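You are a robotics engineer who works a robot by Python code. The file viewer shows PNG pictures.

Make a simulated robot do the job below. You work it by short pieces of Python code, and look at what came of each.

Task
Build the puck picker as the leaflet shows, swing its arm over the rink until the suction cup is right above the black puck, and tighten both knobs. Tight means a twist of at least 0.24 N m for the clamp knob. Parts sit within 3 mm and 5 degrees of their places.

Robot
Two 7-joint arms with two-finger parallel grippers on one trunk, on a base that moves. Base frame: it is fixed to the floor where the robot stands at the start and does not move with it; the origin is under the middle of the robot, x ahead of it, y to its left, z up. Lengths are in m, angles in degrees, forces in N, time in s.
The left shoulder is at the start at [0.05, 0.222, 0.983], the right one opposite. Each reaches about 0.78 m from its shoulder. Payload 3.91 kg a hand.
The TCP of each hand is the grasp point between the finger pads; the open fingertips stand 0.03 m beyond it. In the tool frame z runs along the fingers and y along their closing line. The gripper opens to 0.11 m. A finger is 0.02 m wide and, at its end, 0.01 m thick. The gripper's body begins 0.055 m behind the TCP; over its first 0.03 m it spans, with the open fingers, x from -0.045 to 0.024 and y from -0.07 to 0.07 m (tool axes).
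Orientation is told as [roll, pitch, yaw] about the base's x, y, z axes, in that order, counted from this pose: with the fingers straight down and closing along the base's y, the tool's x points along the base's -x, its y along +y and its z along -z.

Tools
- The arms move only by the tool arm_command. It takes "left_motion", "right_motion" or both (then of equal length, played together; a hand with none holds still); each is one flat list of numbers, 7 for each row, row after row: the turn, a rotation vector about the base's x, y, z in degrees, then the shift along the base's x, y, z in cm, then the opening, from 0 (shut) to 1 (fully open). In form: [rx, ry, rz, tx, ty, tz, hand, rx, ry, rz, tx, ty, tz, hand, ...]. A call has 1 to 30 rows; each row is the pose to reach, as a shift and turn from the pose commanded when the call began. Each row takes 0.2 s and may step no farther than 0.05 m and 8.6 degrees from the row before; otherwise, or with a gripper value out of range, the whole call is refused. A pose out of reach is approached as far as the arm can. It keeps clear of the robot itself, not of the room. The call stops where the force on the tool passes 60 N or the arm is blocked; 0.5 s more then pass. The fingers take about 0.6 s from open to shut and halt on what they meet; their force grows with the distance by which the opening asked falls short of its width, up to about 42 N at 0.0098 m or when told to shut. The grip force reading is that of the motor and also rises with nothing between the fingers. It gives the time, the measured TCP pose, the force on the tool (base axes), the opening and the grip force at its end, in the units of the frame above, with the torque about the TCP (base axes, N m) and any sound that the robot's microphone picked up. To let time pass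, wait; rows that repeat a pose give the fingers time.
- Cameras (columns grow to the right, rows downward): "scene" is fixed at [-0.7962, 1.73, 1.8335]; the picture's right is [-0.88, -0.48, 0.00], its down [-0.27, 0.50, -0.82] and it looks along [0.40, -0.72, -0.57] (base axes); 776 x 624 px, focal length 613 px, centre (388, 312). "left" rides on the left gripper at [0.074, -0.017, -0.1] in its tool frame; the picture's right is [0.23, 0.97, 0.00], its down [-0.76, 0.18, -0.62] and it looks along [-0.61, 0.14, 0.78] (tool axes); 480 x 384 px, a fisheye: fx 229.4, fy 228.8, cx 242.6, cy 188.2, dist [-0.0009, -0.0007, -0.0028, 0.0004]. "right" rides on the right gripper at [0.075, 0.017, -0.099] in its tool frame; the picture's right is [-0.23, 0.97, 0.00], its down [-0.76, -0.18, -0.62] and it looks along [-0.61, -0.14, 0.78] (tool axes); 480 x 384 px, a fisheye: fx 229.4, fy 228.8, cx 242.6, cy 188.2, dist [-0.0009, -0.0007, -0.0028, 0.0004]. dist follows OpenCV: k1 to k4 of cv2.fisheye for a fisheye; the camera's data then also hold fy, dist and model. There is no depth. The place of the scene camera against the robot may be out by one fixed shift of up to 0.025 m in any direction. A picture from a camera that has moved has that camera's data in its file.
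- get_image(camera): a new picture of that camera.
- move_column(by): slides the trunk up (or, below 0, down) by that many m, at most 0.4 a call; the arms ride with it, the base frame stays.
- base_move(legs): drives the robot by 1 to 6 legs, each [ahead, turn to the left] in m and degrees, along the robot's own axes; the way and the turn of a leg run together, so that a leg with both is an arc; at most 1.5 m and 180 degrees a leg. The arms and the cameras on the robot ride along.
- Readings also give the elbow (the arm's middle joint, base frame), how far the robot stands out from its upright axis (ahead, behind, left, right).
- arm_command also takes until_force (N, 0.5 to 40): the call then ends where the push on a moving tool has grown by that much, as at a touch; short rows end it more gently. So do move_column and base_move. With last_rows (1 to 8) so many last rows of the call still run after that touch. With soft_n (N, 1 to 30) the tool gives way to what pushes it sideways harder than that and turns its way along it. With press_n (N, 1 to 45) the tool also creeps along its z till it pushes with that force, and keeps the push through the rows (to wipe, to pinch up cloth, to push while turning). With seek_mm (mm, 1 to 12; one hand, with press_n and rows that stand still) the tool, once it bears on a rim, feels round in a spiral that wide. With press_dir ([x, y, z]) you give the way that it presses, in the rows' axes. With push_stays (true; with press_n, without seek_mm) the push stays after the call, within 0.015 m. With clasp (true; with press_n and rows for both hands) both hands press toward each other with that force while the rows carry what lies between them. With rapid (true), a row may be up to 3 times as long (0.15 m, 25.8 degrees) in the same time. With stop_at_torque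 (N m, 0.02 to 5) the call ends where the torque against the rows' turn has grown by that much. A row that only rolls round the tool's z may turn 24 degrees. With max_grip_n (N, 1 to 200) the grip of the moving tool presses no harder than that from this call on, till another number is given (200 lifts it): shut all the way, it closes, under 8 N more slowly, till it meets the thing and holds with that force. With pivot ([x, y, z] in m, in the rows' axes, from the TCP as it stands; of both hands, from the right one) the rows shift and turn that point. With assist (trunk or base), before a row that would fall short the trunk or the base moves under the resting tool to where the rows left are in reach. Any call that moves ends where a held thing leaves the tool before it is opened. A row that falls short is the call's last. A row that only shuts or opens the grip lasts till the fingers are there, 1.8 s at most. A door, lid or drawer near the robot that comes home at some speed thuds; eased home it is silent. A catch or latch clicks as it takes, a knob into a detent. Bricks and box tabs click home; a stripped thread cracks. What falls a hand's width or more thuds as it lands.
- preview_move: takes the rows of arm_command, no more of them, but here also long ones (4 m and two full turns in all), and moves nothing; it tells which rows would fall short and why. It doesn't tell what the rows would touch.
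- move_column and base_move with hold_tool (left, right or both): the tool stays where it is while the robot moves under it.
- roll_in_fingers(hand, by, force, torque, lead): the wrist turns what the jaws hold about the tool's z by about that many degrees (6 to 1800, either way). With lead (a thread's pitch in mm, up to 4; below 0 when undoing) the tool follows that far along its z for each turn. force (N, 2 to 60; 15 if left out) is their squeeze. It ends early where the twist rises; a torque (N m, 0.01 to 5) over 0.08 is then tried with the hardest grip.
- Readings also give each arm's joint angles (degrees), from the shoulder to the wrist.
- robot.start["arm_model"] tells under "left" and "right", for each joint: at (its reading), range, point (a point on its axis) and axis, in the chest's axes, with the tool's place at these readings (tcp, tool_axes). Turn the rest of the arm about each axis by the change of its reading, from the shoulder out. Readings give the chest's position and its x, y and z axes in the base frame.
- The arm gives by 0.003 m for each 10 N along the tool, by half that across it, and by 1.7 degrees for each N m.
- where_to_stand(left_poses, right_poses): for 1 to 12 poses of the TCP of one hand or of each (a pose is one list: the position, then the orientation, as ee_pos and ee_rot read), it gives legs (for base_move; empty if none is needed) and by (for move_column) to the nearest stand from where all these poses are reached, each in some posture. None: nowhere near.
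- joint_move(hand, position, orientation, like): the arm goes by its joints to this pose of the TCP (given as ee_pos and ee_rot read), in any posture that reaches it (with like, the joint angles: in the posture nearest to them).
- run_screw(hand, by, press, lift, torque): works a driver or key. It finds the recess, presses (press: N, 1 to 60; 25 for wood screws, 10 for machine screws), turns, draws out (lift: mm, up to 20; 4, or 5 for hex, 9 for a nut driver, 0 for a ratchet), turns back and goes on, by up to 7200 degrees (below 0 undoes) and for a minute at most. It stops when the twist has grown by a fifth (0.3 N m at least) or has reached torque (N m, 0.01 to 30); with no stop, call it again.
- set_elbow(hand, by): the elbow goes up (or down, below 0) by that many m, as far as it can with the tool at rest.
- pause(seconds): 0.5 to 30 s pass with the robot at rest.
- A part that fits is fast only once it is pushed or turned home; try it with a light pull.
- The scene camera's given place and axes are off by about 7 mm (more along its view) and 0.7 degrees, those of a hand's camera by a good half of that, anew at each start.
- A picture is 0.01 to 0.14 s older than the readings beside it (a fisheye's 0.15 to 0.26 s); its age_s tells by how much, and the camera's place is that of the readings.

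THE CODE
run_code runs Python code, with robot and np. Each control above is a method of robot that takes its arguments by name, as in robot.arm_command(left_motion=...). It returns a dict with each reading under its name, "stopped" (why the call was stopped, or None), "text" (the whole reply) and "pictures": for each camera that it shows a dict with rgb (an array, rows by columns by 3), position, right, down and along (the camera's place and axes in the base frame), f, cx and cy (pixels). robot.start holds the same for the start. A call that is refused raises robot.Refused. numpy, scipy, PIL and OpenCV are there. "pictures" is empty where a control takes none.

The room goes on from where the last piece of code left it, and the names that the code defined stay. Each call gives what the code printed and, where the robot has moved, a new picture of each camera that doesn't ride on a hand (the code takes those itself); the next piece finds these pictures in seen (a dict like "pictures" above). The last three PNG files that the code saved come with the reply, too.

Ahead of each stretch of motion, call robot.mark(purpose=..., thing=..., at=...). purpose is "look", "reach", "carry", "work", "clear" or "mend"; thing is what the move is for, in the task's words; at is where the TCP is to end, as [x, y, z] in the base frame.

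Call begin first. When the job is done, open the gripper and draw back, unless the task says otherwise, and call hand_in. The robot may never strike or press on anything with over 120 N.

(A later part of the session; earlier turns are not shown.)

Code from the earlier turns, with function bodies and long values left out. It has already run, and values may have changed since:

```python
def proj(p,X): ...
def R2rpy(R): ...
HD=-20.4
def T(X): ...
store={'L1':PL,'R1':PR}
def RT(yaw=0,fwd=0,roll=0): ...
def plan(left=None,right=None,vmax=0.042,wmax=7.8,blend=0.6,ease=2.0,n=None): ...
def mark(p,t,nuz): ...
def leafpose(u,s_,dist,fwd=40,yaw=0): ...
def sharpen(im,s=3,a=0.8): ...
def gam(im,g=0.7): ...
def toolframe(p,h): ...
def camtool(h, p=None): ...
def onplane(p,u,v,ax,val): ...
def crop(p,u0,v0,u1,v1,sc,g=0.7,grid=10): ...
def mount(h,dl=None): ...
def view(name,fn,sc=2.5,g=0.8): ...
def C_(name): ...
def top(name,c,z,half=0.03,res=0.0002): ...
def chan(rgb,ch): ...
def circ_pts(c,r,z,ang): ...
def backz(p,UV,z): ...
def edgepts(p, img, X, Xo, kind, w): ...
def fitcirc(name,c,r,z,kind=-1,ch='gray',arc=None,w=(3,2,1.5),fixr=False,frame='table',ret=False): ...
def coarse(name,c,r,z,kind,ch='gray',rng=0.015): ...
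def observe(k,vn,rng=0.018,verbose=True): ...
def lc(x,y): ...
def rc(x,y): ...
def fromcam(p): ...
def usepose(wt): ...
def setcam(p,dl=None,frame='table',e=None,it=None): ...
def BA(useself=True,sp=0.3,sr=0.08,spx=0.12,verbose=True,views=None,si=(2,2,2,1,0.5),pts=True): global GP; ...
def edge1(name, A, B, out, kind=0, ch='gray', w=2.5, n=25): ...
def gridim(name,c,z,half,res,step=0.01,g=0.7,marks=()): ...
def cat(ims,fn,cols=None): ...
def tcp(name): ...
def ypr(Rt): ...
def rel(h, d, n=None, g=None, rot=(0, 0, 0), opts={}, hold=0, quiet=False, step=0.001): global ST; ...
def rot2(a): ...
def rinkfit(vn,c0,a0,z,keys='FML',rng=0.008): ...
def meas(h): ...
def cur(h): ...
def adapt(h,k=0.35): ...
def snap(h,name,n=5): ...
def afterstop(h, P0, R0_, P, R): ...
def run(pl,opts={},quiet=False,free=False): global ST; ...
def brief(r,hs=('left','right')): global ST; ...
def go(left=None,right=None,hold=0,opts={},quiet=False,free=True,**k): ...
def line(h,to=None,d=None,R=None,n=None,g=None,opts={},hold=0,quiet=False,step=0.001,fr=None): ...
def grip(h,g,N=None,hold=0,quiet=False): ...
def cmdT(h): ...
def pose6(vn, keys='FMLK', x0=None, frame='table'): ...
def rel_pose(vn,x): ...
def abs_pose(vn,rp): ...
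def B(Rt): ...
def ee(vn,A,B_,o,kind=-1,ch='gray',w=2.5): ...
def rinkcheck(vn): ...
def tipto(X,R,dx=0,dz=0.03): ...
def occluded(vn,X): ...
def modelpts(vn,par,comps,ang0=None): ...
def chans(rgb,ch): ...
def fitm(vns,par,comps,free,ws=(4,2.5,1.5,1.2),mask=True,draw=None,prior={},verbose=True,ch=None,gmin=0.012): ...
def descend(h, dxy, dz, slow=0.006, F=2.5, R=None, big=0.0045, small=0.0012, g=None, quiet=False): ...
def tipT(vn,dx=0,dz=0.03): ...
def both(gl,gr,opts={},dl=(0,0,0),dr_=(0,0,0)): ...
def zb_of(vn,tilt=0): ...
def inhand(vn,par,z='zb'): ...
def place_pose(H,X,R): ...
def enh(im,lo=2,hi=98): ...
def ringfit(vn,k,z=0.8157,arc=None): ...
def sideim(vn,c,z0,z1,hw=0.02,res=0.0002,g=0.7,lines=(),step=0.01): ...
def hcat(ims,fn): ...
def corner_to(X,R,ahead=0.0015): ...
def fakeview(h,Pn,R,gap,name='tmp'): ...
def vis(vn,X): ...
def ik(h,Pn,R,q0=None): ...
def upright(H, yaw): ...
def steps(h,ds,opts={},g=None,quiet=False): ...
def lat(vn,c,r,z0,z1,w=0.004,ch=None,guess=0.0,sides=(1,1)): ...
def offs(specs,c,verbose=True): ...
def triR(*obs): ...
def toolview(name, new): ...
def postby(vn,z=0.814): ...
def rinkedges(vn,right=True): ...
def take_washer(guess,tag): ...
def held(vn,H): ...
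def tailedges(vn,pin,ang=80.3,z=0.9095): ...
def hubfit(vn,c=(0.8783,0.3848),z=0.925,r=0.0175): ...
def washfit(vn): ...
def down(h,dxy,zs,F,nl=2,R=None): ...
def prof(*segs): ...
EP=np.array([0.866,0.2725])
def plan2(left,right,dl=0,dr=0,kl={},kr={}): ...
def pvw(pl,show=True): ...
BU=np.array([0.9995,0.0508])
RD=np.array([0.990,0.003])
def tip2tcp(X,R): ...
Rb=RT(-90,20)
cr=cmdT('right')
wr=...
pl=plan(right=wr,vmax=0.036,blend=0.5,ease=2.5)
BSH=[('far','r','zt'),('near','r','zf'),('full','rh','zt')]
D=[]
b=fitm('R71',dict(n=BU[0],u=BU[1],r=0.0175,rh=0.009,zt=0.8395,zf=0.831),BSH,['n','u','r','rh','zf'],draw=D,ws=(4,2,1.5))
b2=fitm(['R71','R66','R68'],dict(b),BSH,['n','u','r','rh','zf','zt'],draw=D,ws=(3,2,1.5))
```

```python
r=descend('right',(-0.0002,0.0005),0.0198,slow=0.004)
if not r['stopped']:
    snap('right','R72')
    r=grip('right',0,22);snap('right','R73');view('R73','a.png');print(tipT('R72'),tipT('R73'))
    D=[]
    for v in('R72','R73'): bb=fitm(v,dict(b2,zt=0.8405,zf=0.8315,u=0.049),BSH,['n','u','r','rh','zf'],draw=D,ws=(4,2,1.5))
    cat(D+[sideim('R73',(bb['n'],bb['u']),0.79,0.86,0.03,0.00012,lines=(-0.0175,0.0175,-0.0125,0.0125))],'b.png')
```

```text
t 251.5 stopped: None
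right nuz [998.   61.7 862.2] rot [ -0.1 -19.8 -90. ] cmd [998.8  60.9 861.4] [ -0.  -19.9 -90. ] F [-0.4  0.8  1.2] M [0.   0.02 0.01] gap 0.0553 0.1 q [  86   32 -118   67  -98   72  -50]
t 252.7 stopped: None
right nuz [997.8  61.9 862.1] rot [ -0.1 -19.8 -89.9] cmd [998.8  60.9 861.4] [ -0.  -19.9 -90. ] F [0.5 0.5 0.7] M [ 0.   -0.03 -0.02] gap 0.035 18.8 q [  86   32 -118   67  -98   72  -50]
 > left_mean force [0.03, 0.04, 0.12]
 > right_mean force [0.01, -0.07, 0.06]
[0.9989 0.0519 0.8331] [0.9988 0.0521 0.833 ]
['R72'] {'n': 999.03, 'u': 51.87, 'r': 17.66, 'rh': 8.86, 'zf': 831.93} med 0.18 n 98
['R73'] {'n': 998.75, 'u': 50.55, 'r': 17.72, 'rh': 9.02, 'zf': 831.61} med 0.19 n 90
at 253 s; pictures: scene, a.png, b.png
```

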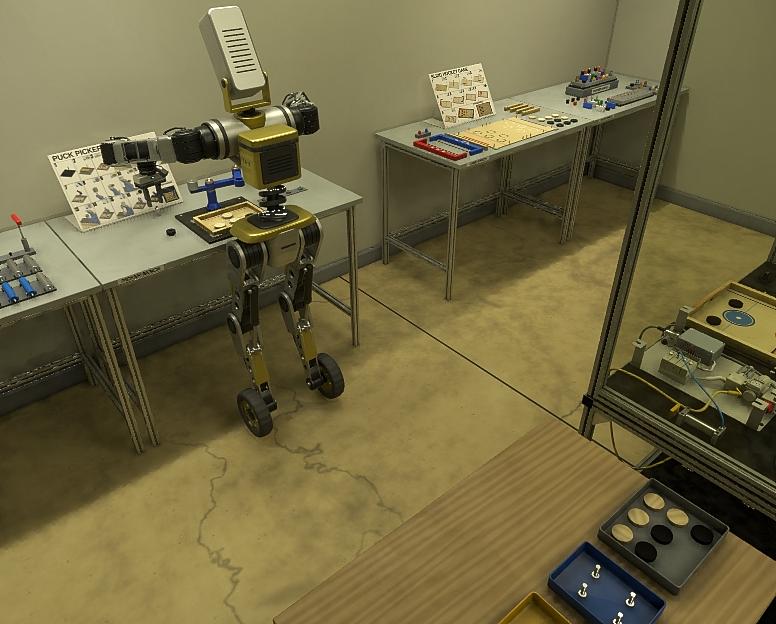

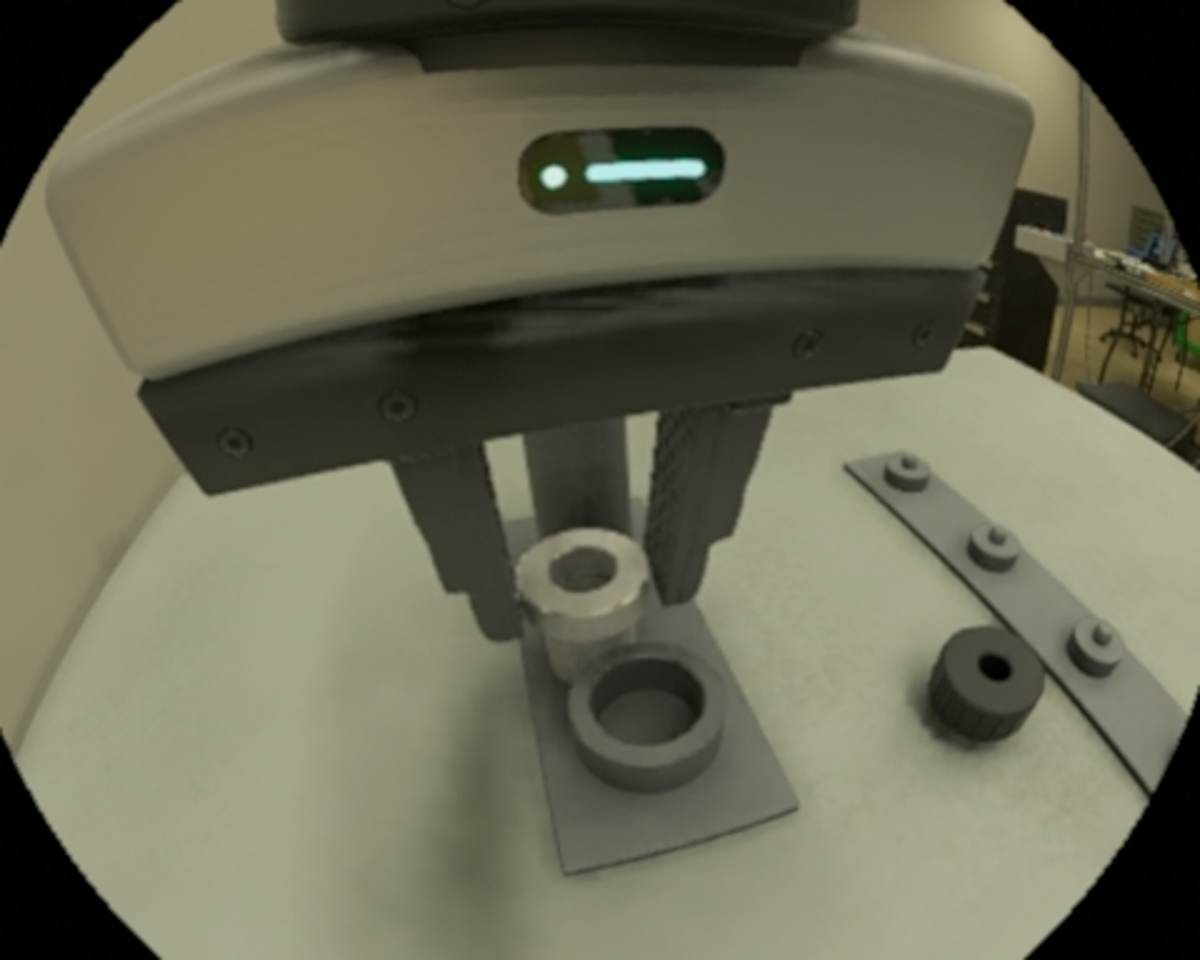

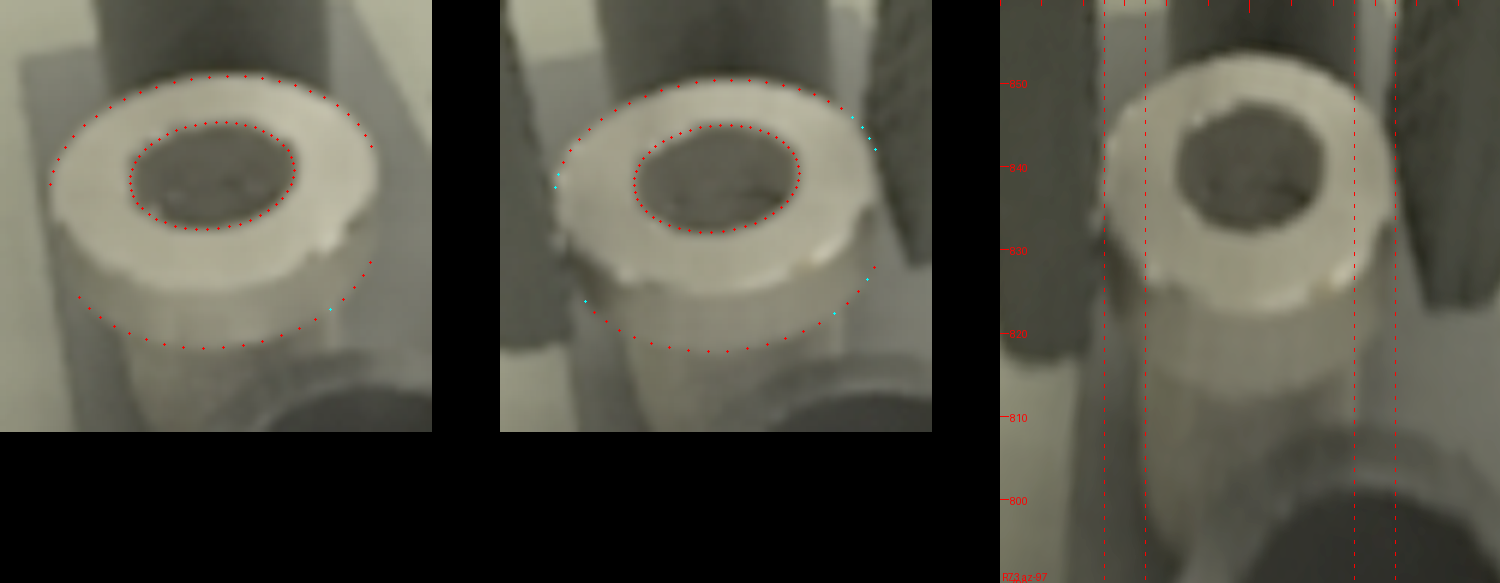

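```python
CAP=np.array([0.9923,0.576])
cat([sideim(v,CAP,0.785,0.855,0.02,0.00012,lines=(-0.009,0.009),g=0.9) for v in('L54','L55','L56','L65','R66','R70')],'b.png')
```

```text
at 253 s; pictures: b.png
```

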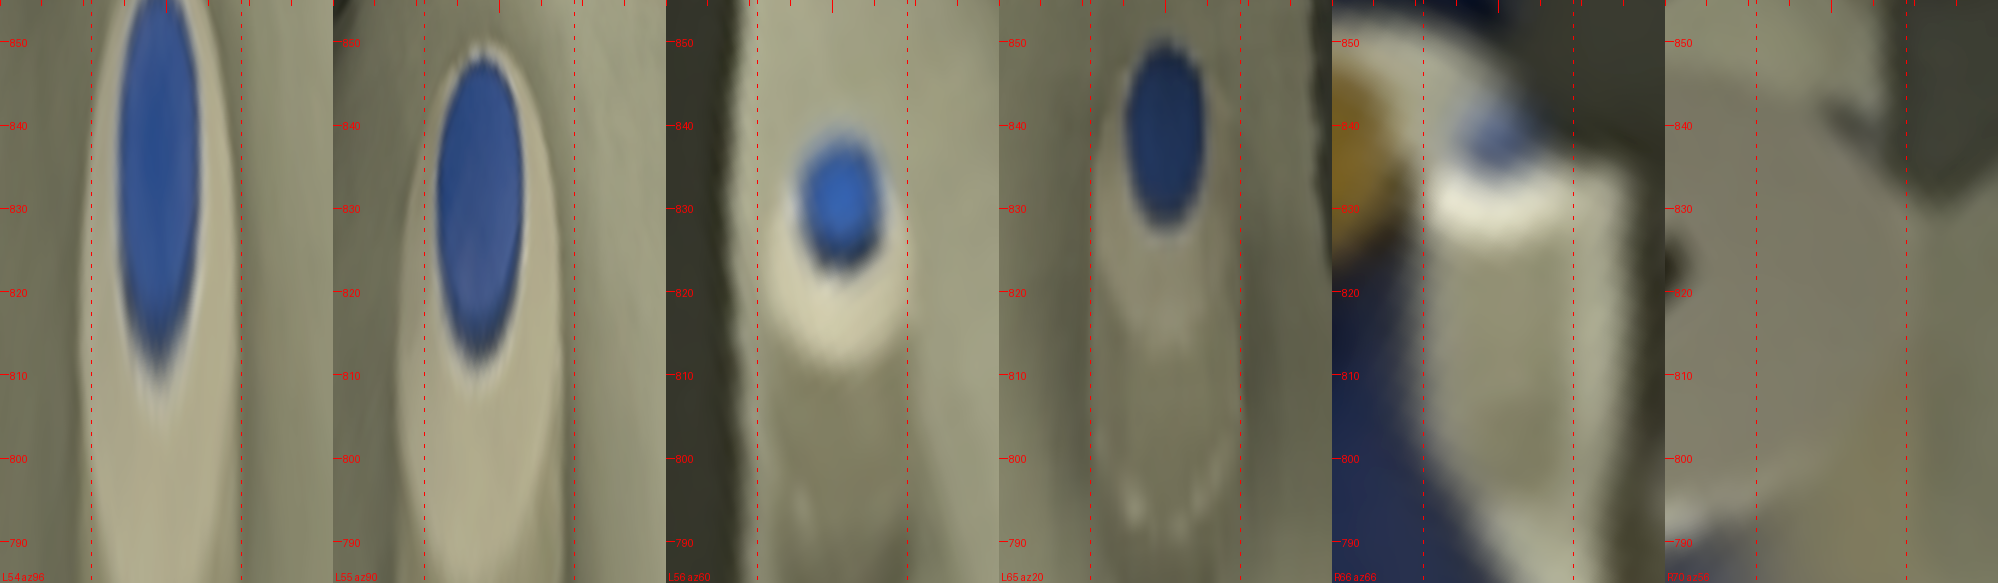

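```python
mark('reach','cap with the blue top',(*CAP,0.838))
r=descend('left',(0.0002,-0.0025),0.0405,slow=0.003)
if not r['stopped']:
    snap('left','L66');r=grip('left',0,18);snap('left','L67');view('L67','a.png');print(tipT('L66'),tipT('L67'))
FH=EP+0.115*np.array([np.cos(np.radians(157)),np.sin(np.radians(157))]);print(FH)
cat([gridim('R68',(0.81,0.295),0.960,(0.06,0.08),0.0002,marks=[(*FH,0.02)]),sideim('L66',CAP,0.785,0.855,0.02,0.00012,lines=(-0.009,0.009),g=0.9),sideim('L67',CAP,0.785,0.855,0.02,0.00012,lines=(-0.009,0.009),g=0.9)],'b.png')
```

```text
t 255.3 stopped: None
left nuz [991.9 574.8 838.2] rot [-0.1  0.4  9.8] cmd [992.1 573.7 838.4] [-0.   0.1  9.9] F [-0.2  0.2 -0.1] M [-0.01 -0.01 -0.01] gap 0.0393 0.0 q [  74   31  -99   67  -96   69 -132]
t 256.9 stopped: None
left nuz [991.9 574.7 838.1] rot [-0.1  0.4  9.8] cmd [992.1 573.7 838.4] [-0.   0.1  9.9] F [-0.2 -0.8  0.4] M [0.03 0.01 0.01] gap 0.0174 16.6 q [  74   31  -99   67  -96   69 -132]
 > left_mean force [0.07, -0.06, 0.07]
 > right_mean force [-0.07, 0.13, -0.2]
[0.9927 0.5767 0.8073] [0.9927 0.5767 0.8072]
[0.7601 0.3174]
at 257 s; pictures: scene, a.png, b.png
```

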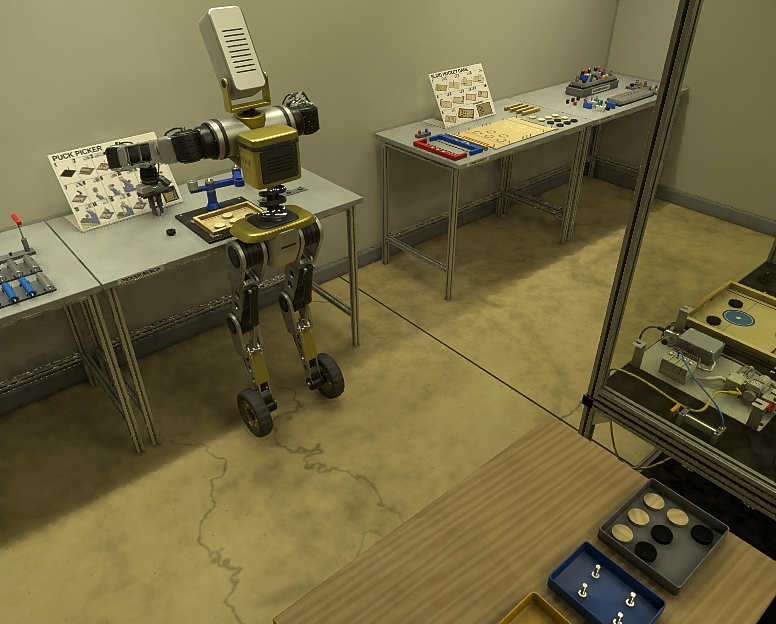

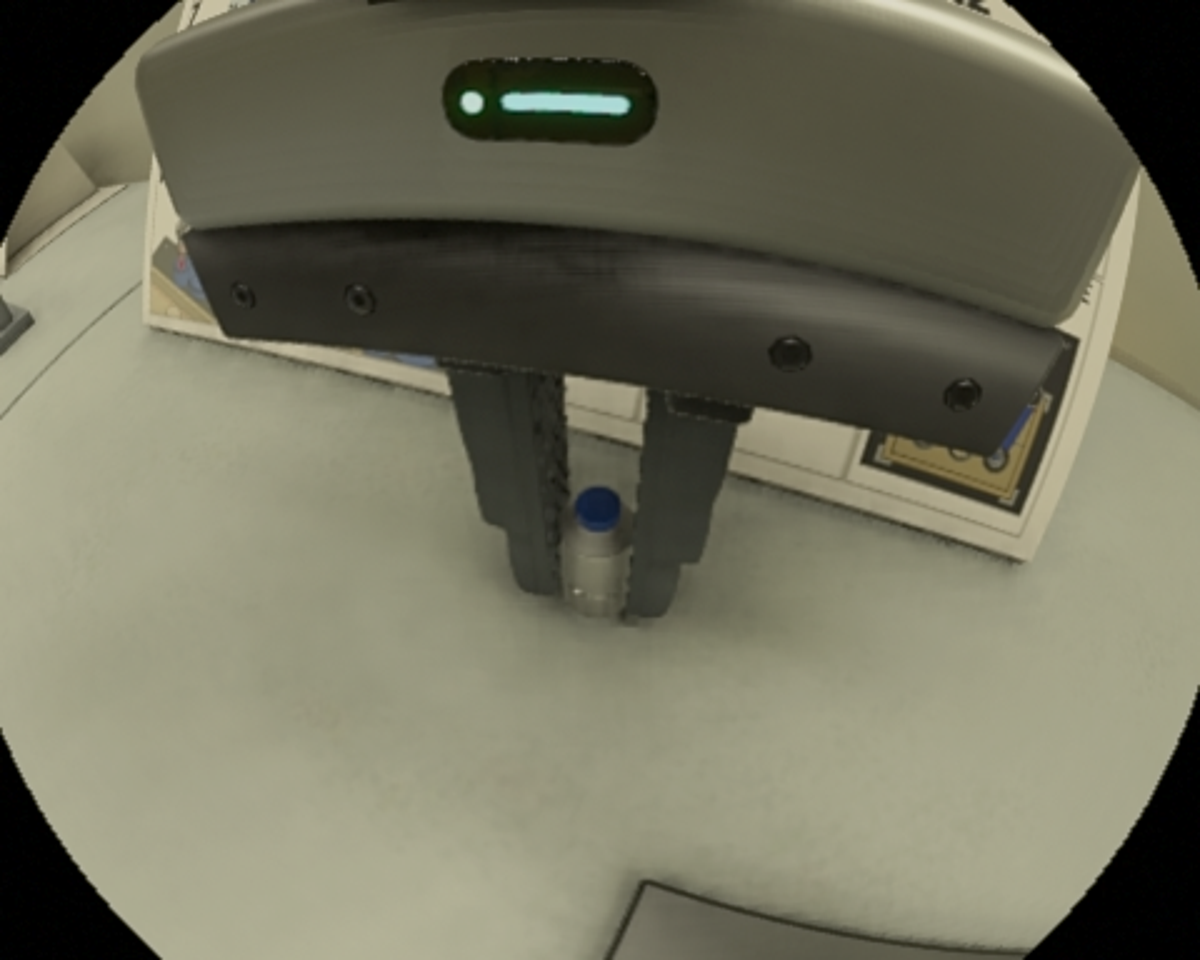

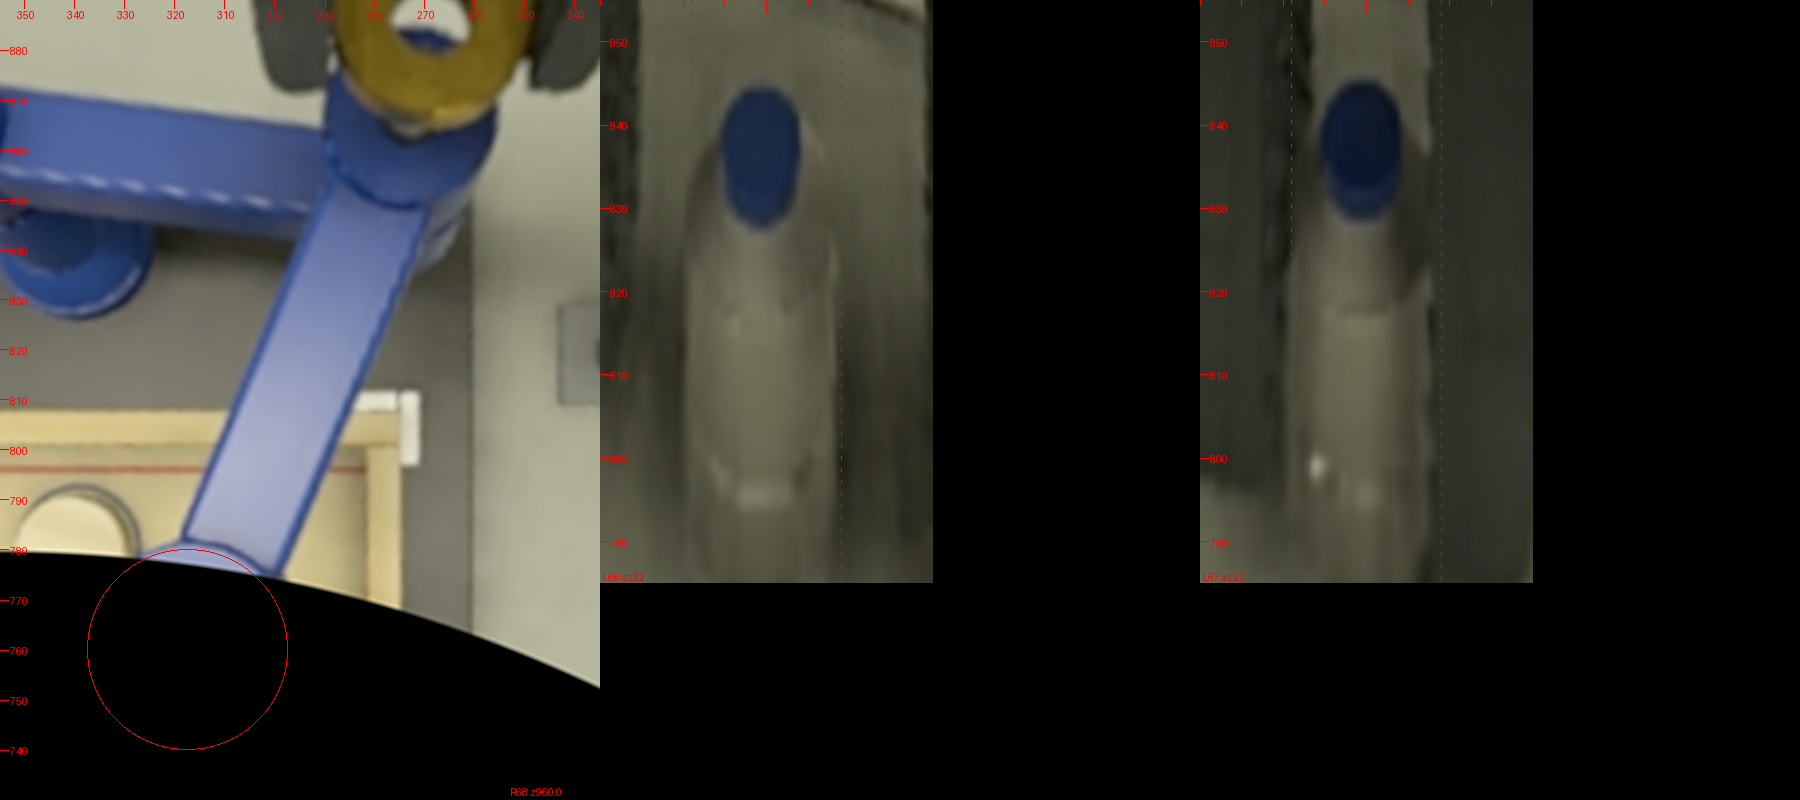

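```python
FH=np.array([0.7605,0.3175])
bb=fitm('R73',dict(bb,zt=0.8392,zf=0.830,u=0.049,r=0.018),BSH,['n','u','r','rh','zf'],ws=(3,2,1.5));bb['zb']=0.8035
HR=inhand('R73',bb)
Rp=upright(HR,-175);A=place_pose(HR,[*FH,0.971],Rp);print(A,R2rpy(Rp)-[0,0,HD])
cr=cmdT('right');cl=cmdT('left')
wr=[((cr[0],cr[1],0.90),Rb,0),((cr[0]-0.01,cr[1]+0.03,0.98),RT(-95,20),0),((0.90,0.16,1.06),RT(-130,20),0),((0.79,0.295,1.065),RT(-170,20),0),(A,Rp,0)]
LW=np.array([0.81,0.525,1.05])
wl=[((cl[0],cl[1],0.87),RT(10),0),((0.97,0.572,0.96),RT(8),0),(LW,RT(-5),0)]
fakeview('left',LW,RT(-5),0.018);X=np.array([[*FH,z] for z in(0.83,0.93,0.96,0.98,1.0,1.05)]);print(vis('tmp',X),proj(C_('tmp'),X).round(0),C_('tmp')['position'])
pl=plan2(wl,wr,dl=4)
ok=pvw(pl);print(ik('right',A,Rp))
```

```text
['R73'] {'n': 998.57, 'u': 48.98, 'r': 17.94, 'rh': 9.15, 'zf': 830.14} med 0.19 n 90
in hand [ 6.99 -0.12 58.86] axis [-0.3348 -0.0024 -0.9423]
[0.7736 0.3184 1.0288] [ -0.1456 -19.5618 185.0488]
[ True  True  True False False False] [[106.  51.]
 [ 63.  63.]
 [ 46.  69.]
 [ 33.  74.]
 [ 19.  80.]
 [-21. 102.]] [0.7376 0.516  1.149 ]
preview 17 rows: every row is in reach
[[ 992  574  838  999   61  872]
 [ 992  574  838  998   63  897]
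 [ 992  574  838  995   72  930]
 [ 992  574  838  991   84  962]
 [ 992  574  850  980   98  987]
 [ 990  574  875  961  112 1005]
 [ 982  573  909  942  127 1022]
 [ 973  572  942  923  142 1039]
 [ 954  567  968  904  158 1054]
 [ 925  559  985  884  180 1061]
 [ 896  550 1002  863  205 1062]
 [ 866  541 1019  843  230 1063]
 [ 836  533 1035  822  256 1064]
 [ 817  527 1046  802  281 1063]
 [ 810  525 1050  785  303 1051]
 [ 810  525 1050  777  314 1035]
 [ 810  525 1050  774  318 1029]]
(array([ 116.,   19., -118.,  111.,  -52.,   71.,   69.]), np.float64(0.0))
at 257 s; pictures: scene
```

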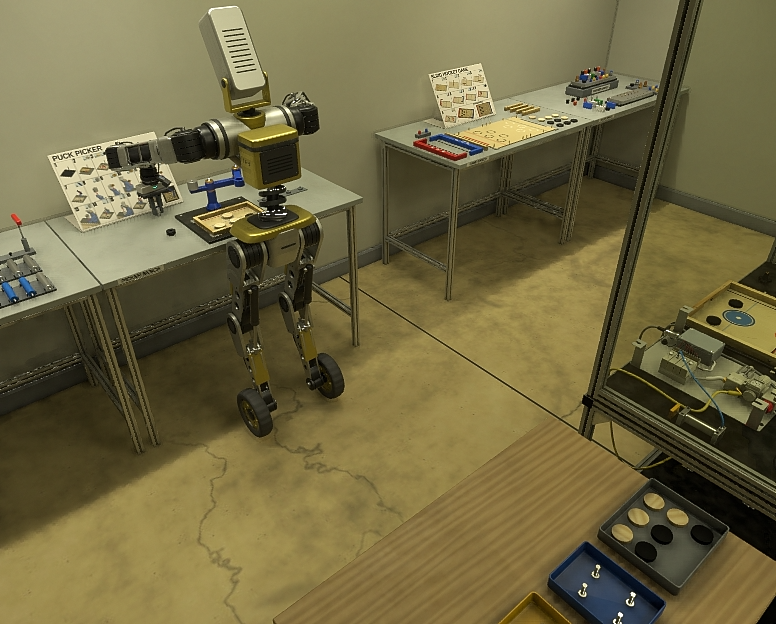

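```python
for P in[(0.79,0.51,1.05),(0.79,0.505,1.08),(0.77,0.51,1.07),(0.80,0.50,1.05)]:
  for y,t in[(-5,0),(-20,0),(-30,0),(-30,8)]:
    fakeview('left',P,RT(y,t),0.018);U=proj(C_('tmp'),X);print(P,y,t,vis('tmp',X).astype(int),U[2].round(0),np.hypot(*(U[2:5]-[242,188]).T).round(0),ik('left',P,RT(y,t)))
```

```text
(0.79, 0.51, 1.05) -5 0 [1 1 1 1 1 0] [57. 86.] [211. 219. 229.] (array([ 105.,   46.,  -99.,  129.,  -81.,   85., -102.]), np.float64(0.0))
(0.79, 0.51, 1.05) -20 0 [1 1 1 1 1 1] [ 64. 130.] [187. 195. 204.] (array([ 105.,   46.,  -99.,  129.,  -81.,   85., -117.]), np.float64(0.0))
(0.79, 0.51, 1.05) -30 0 [1 1 1 1 1 1] [ 74. 155.] [171. 178. 187.] (array([ 105.,   46.,  -99.,  129.,  -81.,   85., -127.]), np.float64(0.0))
(0.79, 0.51, 1.05) -30 8 [1 1 1 1 1 1] [ 77. 142.] [172. 178. 185.] (array([ 105.,   49.,  -99.,  135.,  -88.,   80., -125.]), np.float64(0.0))
(0.79, 0.505, 1.08) -5 0 [1 1 1 1 1 0] [77. 78.] [198. 205. 212.] (array([ 111.,   44.,  -99.,  128.,  -75.,   85., -103.]), np.float64(0.0))
(0.79, 0.505, 1.08) -20 0 [1 1 1 1 1 1] [ 81. 118.] [175. 182. 189.] (array([ 111.,   44.,  -99.,  128.,  -75.,   85., -118.]), np.float64(0.0))
(0.79, 0.505, 1.08) -30 0 [1 1 1 1 1 1] [ 90. 142.] [159. 165. 172.] (array([ 111.,   44.,  -99.,  128.,  -75.,   85., -128.]), np.float64(0.0))
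(0.79, 0.505, 1.08) -30 8 [1 1 1 1 1 1] [ 92. 126.] [163. 167. 173.] (array([ 112.,   48.,  -99.,  134.,  -81.,   81., -125.]), np.float64(0.0))
(0.77, 0.51, 1.07) -5 0 [1 1 1 1 1 1] [71. 97.] [194. 201. 209.] (array([ 110.,   46.,  -99.,  133.,  -76.,   85., -100.]), np.float64(0.0))
(0.77, 0.51, 1.07) -20 0 [1 1 1 1 1 1] [ 80. 137.] [170. 177. 184.] (array([ 110.,   46.,  -99.,  133.,  -76.,   85., -115.]), np.float64(0.0))
(0.77, 0.51, 1.07) -30 0 [1 1 1 1 1 1] [ 91. 160.] [153. 160. 168.] (array([ 110.,   46.,  -99.,  133.,  -76.,   85., -125.]), np.float64(0.0))
(0.77, 0.51, 1.07) -30 8 [1 1 1 1 1 1] [ 94. 144.] [154. 159. 166.] (array([ 111.,   50.,  -99.,  138.,  -83.,   80., -122.]), np.float64(0.0))
(0.8, 0.5, 1.05) -5 0 [1 1 1 1 1 0] [63. 76.] [212. 220. 229.] (array([ 105.,   43.,  -99.,  126.,  -81.,   84., -103.]), np.float64(0.0))
(0.8, 0.5, 1.05) -20 0 [1 1 1 1 1 1] [ 66. 119.] [189. 196. 205.] (array([ 105.,   43.,  -99.,  126.,  -81.,   84., -118.]), np.float64(0.0))
(0.8, 0.5, 1.05) -30 0 [1 1 1 1 1 1] [ 75. 146.] [172. 180. 189.] (array([ 105.,   43.,  -99.,  126.,  -81.,   84., -128.]), np.float64(0.0))
(0.8, 0.5, 1.05) -30 8 [1 1 1 1 1 1] [ 77. 133.] [174. 181. 188.] (array([ 105.,   47.,  -99.,  132.,  -88.,   80., -125.]), np.float64(0.0))
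at 257 s; pictures: none, as the robot has not moved
```

```python
LW=np.array([0.81,0.515,1.06])
wl=[((cl[0],cl[1],0.87),RT(10),0),((0.97,0.572,0.96),RT(3),0),(LW,RT(-25),0)]
pl=plan2(wl,wr,dl=3)
if pvw(pl,False):
    mark('carry','bush into the forearm',place_pose(HR,[*FH,0.933],Rp))
    run(pl,free=True)
    snap('left','L68');snap('right','R74');view('L68','a.png');view('R74','b.png')
```

```text
preview 17 rows: every row is in reach
t 260.8 stopped: None
left nuz [ 809.7  517.  1061. ] rot [ -0.1   0.5 -25.1] cmd [ 809.9  515.7 1060.4] [ -0.    0.2 -25. ] F [ 0.7  0.3 -1.1] M [0.02 0.02 0.01] gap 0.0171 15.9 q [  96   46  -88  125  -83   93 -126]
right nuz [ 773.7  318.9 1029.1] rot [ -0.3 -19.5 184.9] cmd [ 773.6  318.6 1028.9] [ -0.2 -19.5 185. ] F [-0.6 -0.3  0.7] M [-0.02 -0.02  0.04] gap 0.035 18.9 q [ 107   23 -110  111  -60   77   74]
at 261 s; pictures: scene, a.png, b.png
```

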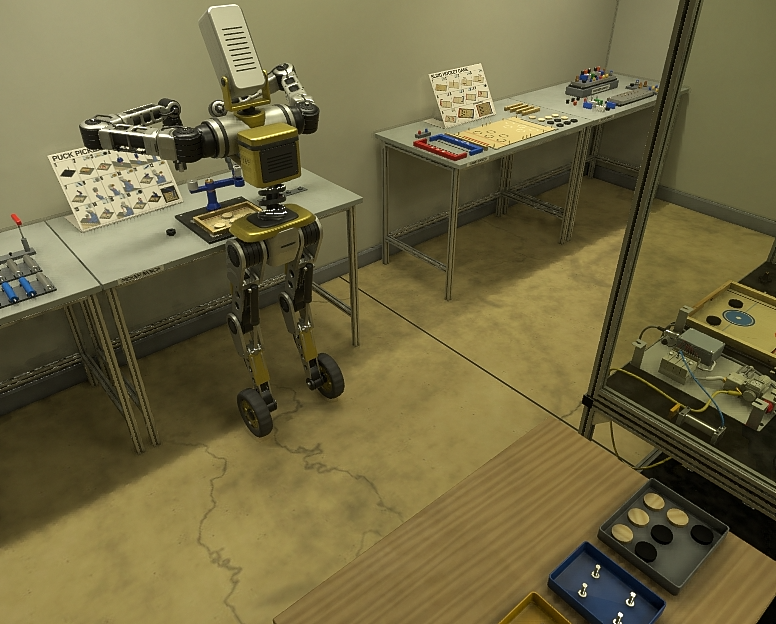

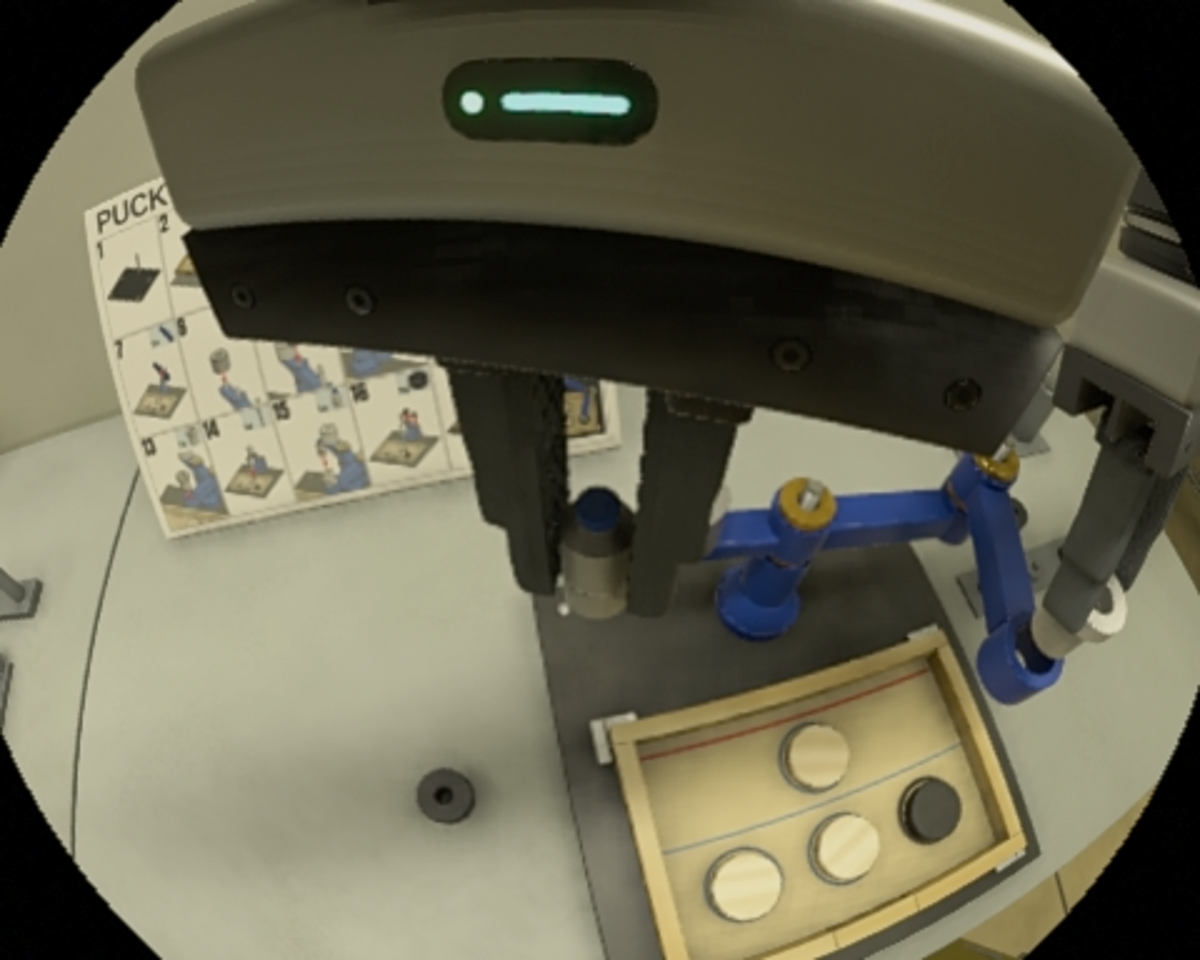

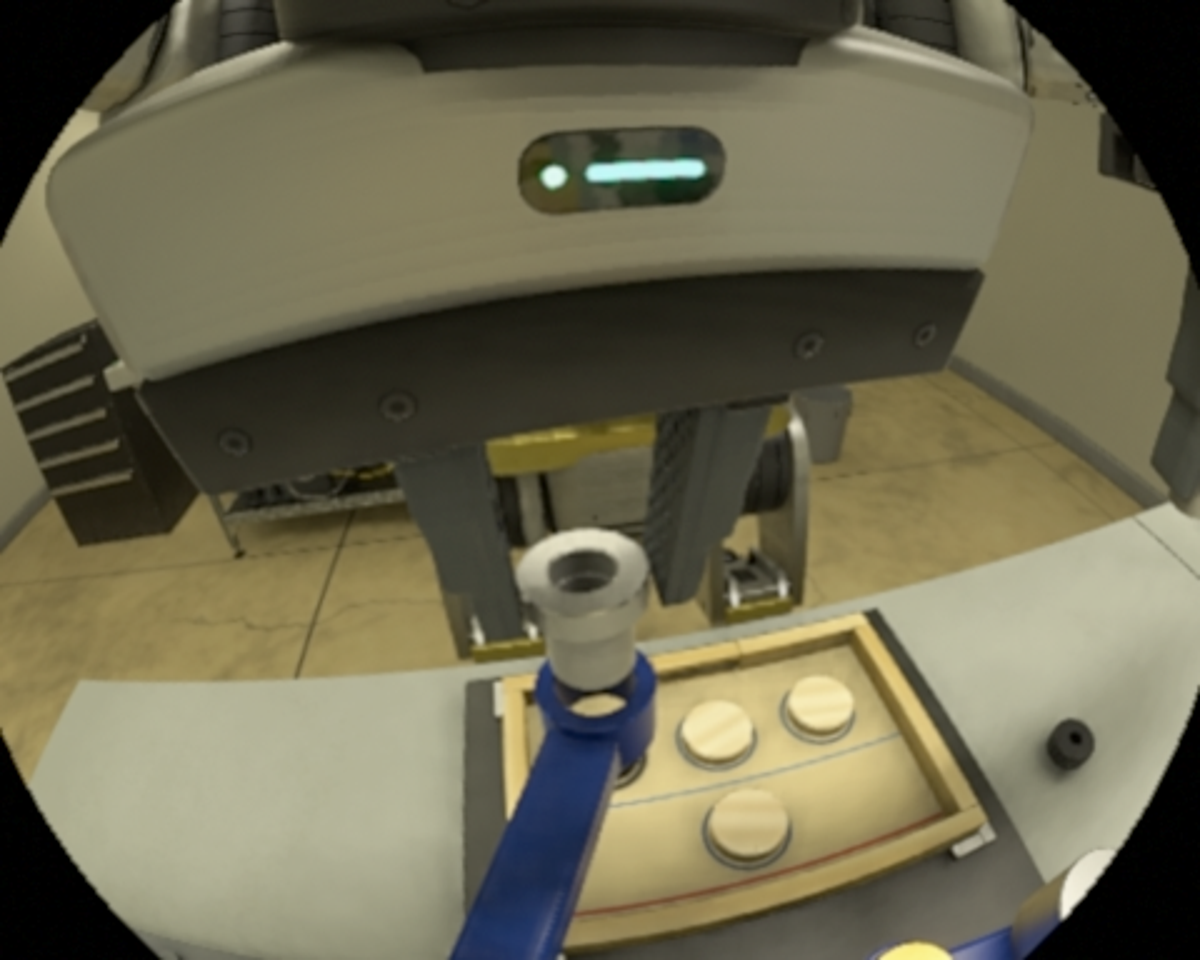

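```python
cat([sideim(v,FH,0.91,1.03,0.03,0.00013,lines=(-0.02,0.02,-0.0125,0.0125)) for v in('L68','R74')]+[crop(store['R74'],205,70,285,180,8,0.6,0).rotate(180)],'a.png')
print(held('R74',HR))
```

```text
[0.7592 0.318  0.9731]
at 261 s; pictures: a.png
```

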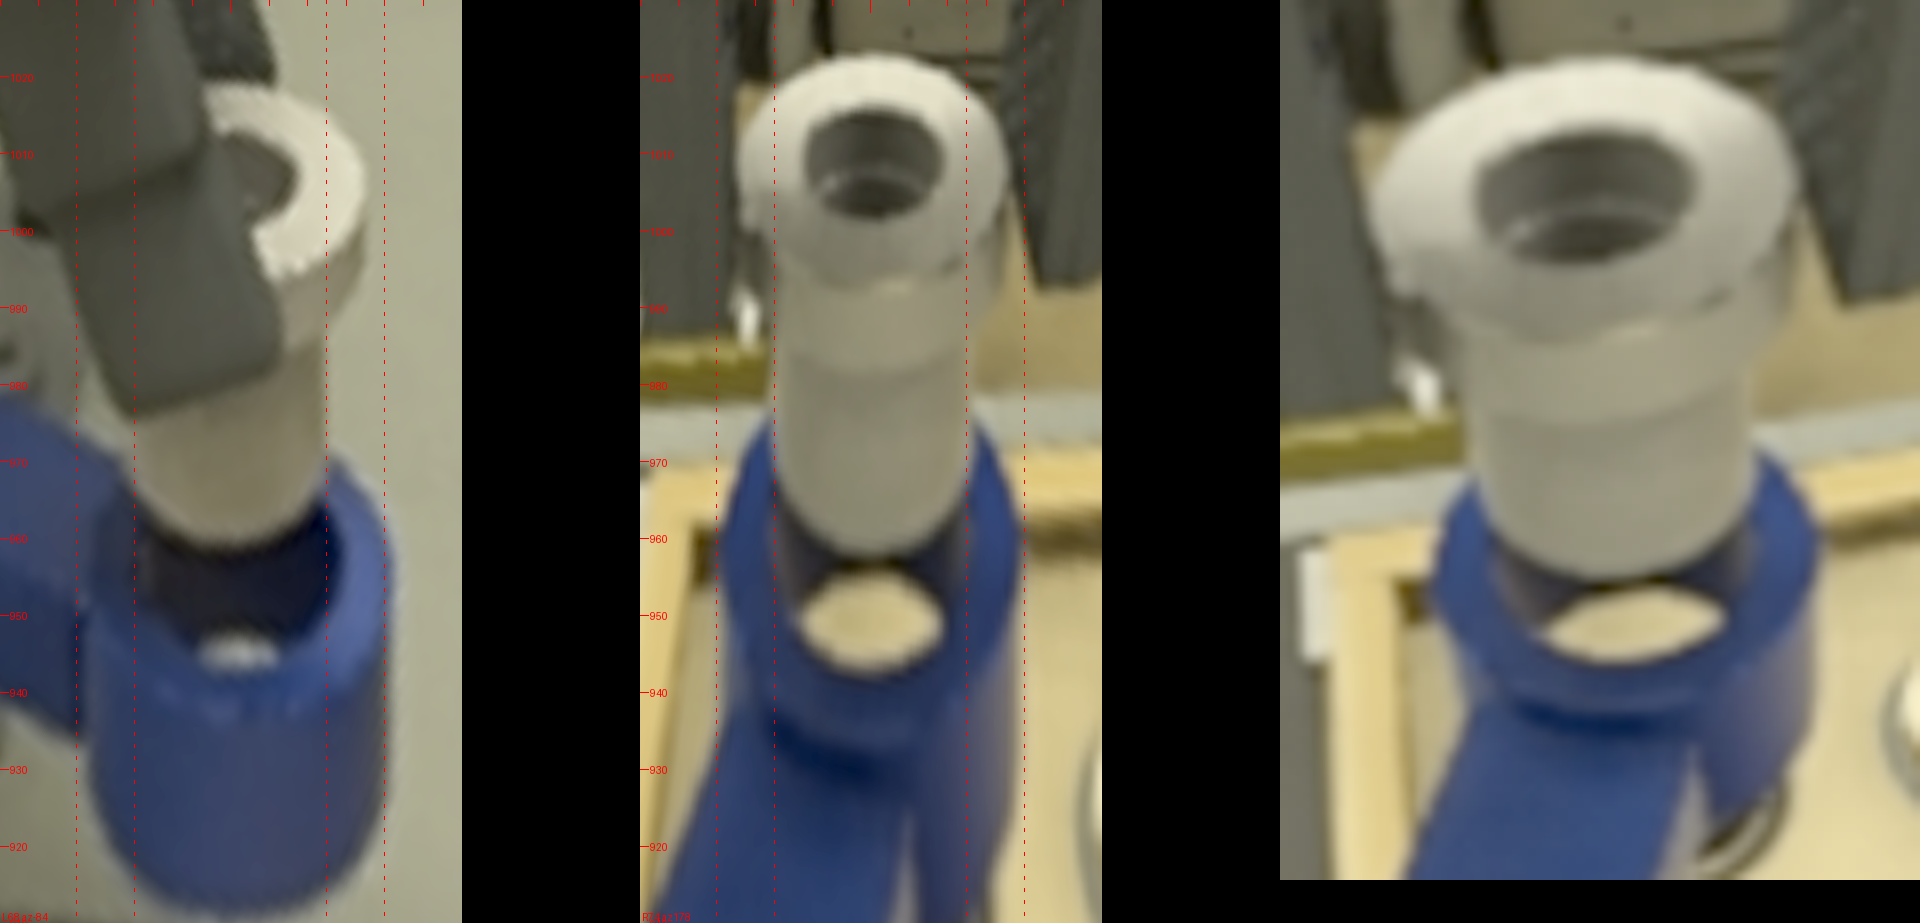

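```python
d=offs([('L68',(0.0127,0.970,0.976,dict(ch='yel',w=0.003)),(0.0197,0.93,0.955,dict(ch='yel',w=0.003))),('R74',(0.0127,0.972,0.977,dict(ch='yel',w=0.003)),(0.0195,0.955,0.962,dict(ch='yel',w=0.003)))],FH)
d=(d+np.array([0.0015,0.0]))/2 if np.linalg.norm(d-[0.0015,0])<0.001 else np.array([0.0015,0.0]);print(d)
zs=prof((0.008,0.003),(0.018,0.0017),(0.035,0.0028),(0.043,0.0015));print(len(zs))
r=down('right',-d,zs,5)
snap('left','L69');snap('right','R75');print(held('R75',HR))
cat([sideim(v,FH,0.91,1.03,0.03,0.00013,lines=(-0.02,0.02,-0.0125,0.0125)) for v in('L69','R75')],'a.png')
```

```text
L68 part -1.32 (r 13.33) target 0.20 (r 19.49) diff -1.53 [-1.  -0.1]
R74 part 0.28 (r 13.12) target -0.45 (r 19.04) diff 0.72 [0.04 1.  ]
part - target (n,u) mm [1.47 0.67]
[0.0015 0.0003]
22
t 265.5 stopped: None
right nuz [771.9 319.7 988.4] rot [ -0.2 -19.5 185. ] cmd [772.1 318.2 985.9] [ -0.2 -19.5 185. ] F [-0.8  0.4  5. ] M [-0.07 -0.03  0.01] gap 0.035 19.0 q [ 103   22 -113  111  -65   73   74]
[0.7589 0.3171 0.9305]
at 265 s; pictures: scene, a.png
```

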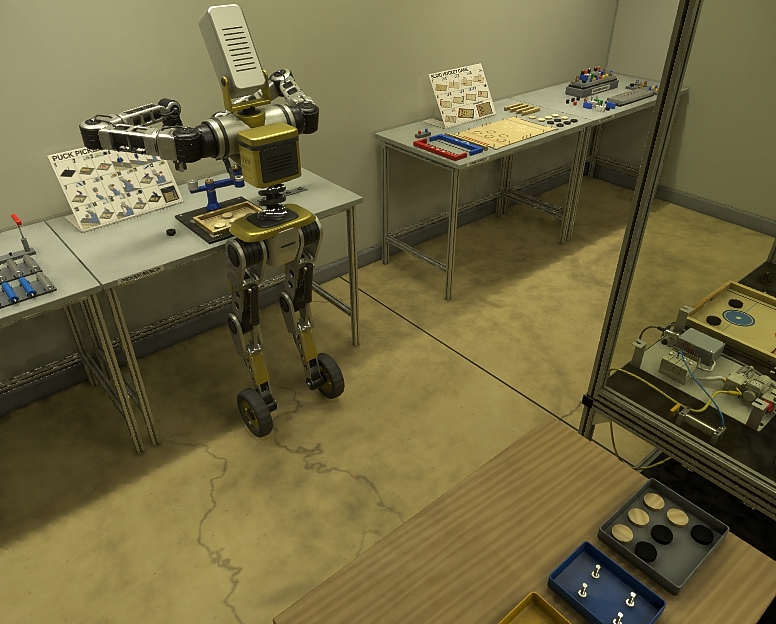

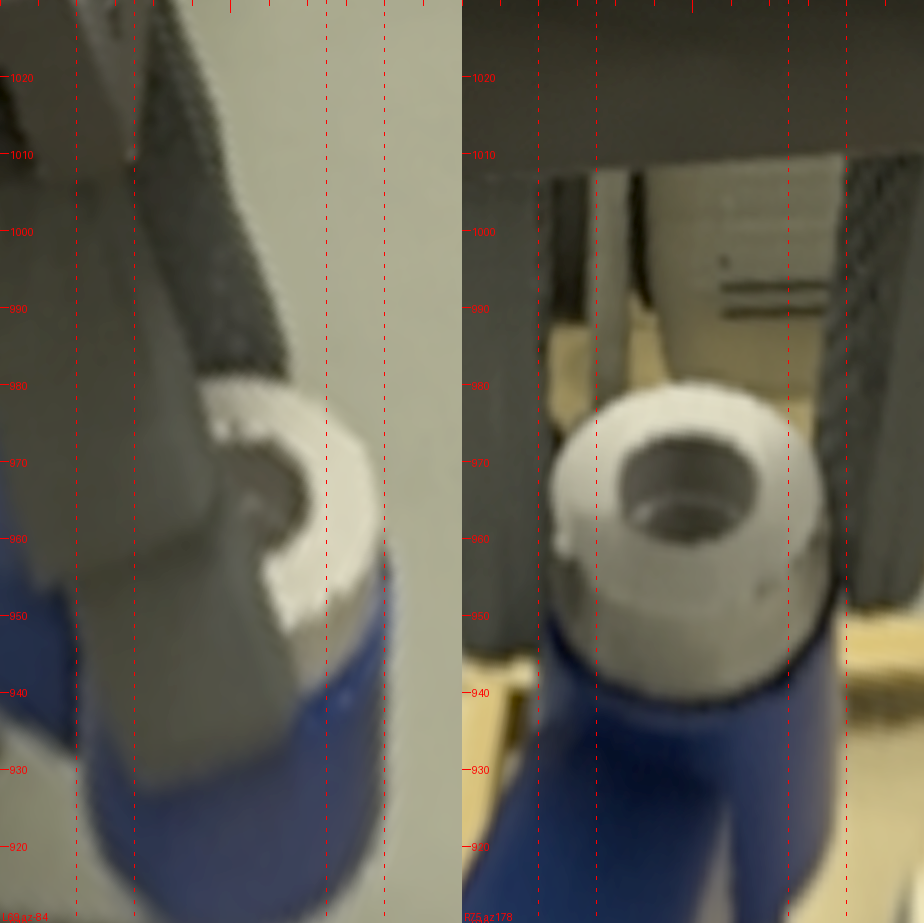

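```python
for t in(0,10,20):
    R_=RT(-175,t);print(t,[ik('right',tip2tcp((*FH,z),R_),R_) for z in(1.12,1.05,0.97)],ik('right',tip2tcp((*RD,0.9425),R_),R_))
mark('clear','bush',(0.772,0.318,1.04))
line('right',d=(0,0,0.002),n=1,g=0.46,quiet=True);grip('right',0.46,quiet=True)
snap('left','L70');snap('right','R76')
cat([sideim(v,FH,0.91,1.03,0.03,0.00013,lines=(-0.02,0.02,-0.0125,0.0125)) for v in('L70','R76')],'a.png')
```

```text
0 [(array([ 141.,   23., -113.,  121.,  -49.,   70.,   76.]), np.float64(0.0)), (array([ 127.,   23., -113.,  126.,  -64.,   66.,   85.]), np.float64(0.0)), (array([ 109.,   23., -113.,  127.,  -84.,   67.,   94.]), np.float64(0.0))] (array([  97.,   50., -113.,   72.,  -80.,   75.,   14.]), np.float64(0.0))
10 [(array([ 135.,   23., -113.,  114.,  -42.,   76.,   69.]), np.float64(0.0)), (array([ 123.,   23., -113.,  118.,  -55.,   71.,   76.]), np.float64(0.0)), (array([ 107.,   23., -113.,  119.,  -73.,   69.,   83.]), np.float64(0.0))] (array([  95.,   42., -113.,   57.,  -75.,   86.,    7.]), np.float64(0.0))
20 [(array([ 130.,   21., -113.,  107.,  -37.,   83.,   65.]), np.float64(0.0)), (array([ 119.,   22., -113.,  111.,  -48.,   77.,   69.]), np.float64(0.0)), (array([ 105.,   22., -113.,  111.,  -62.,   74.,   73.]), np.float64(0.0))] (array([  90.,   30., -113.,   36.,  -72.,   97.,   -2.]), np.float64(0.0))
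at 266 s; pictures: scene, a.png
```

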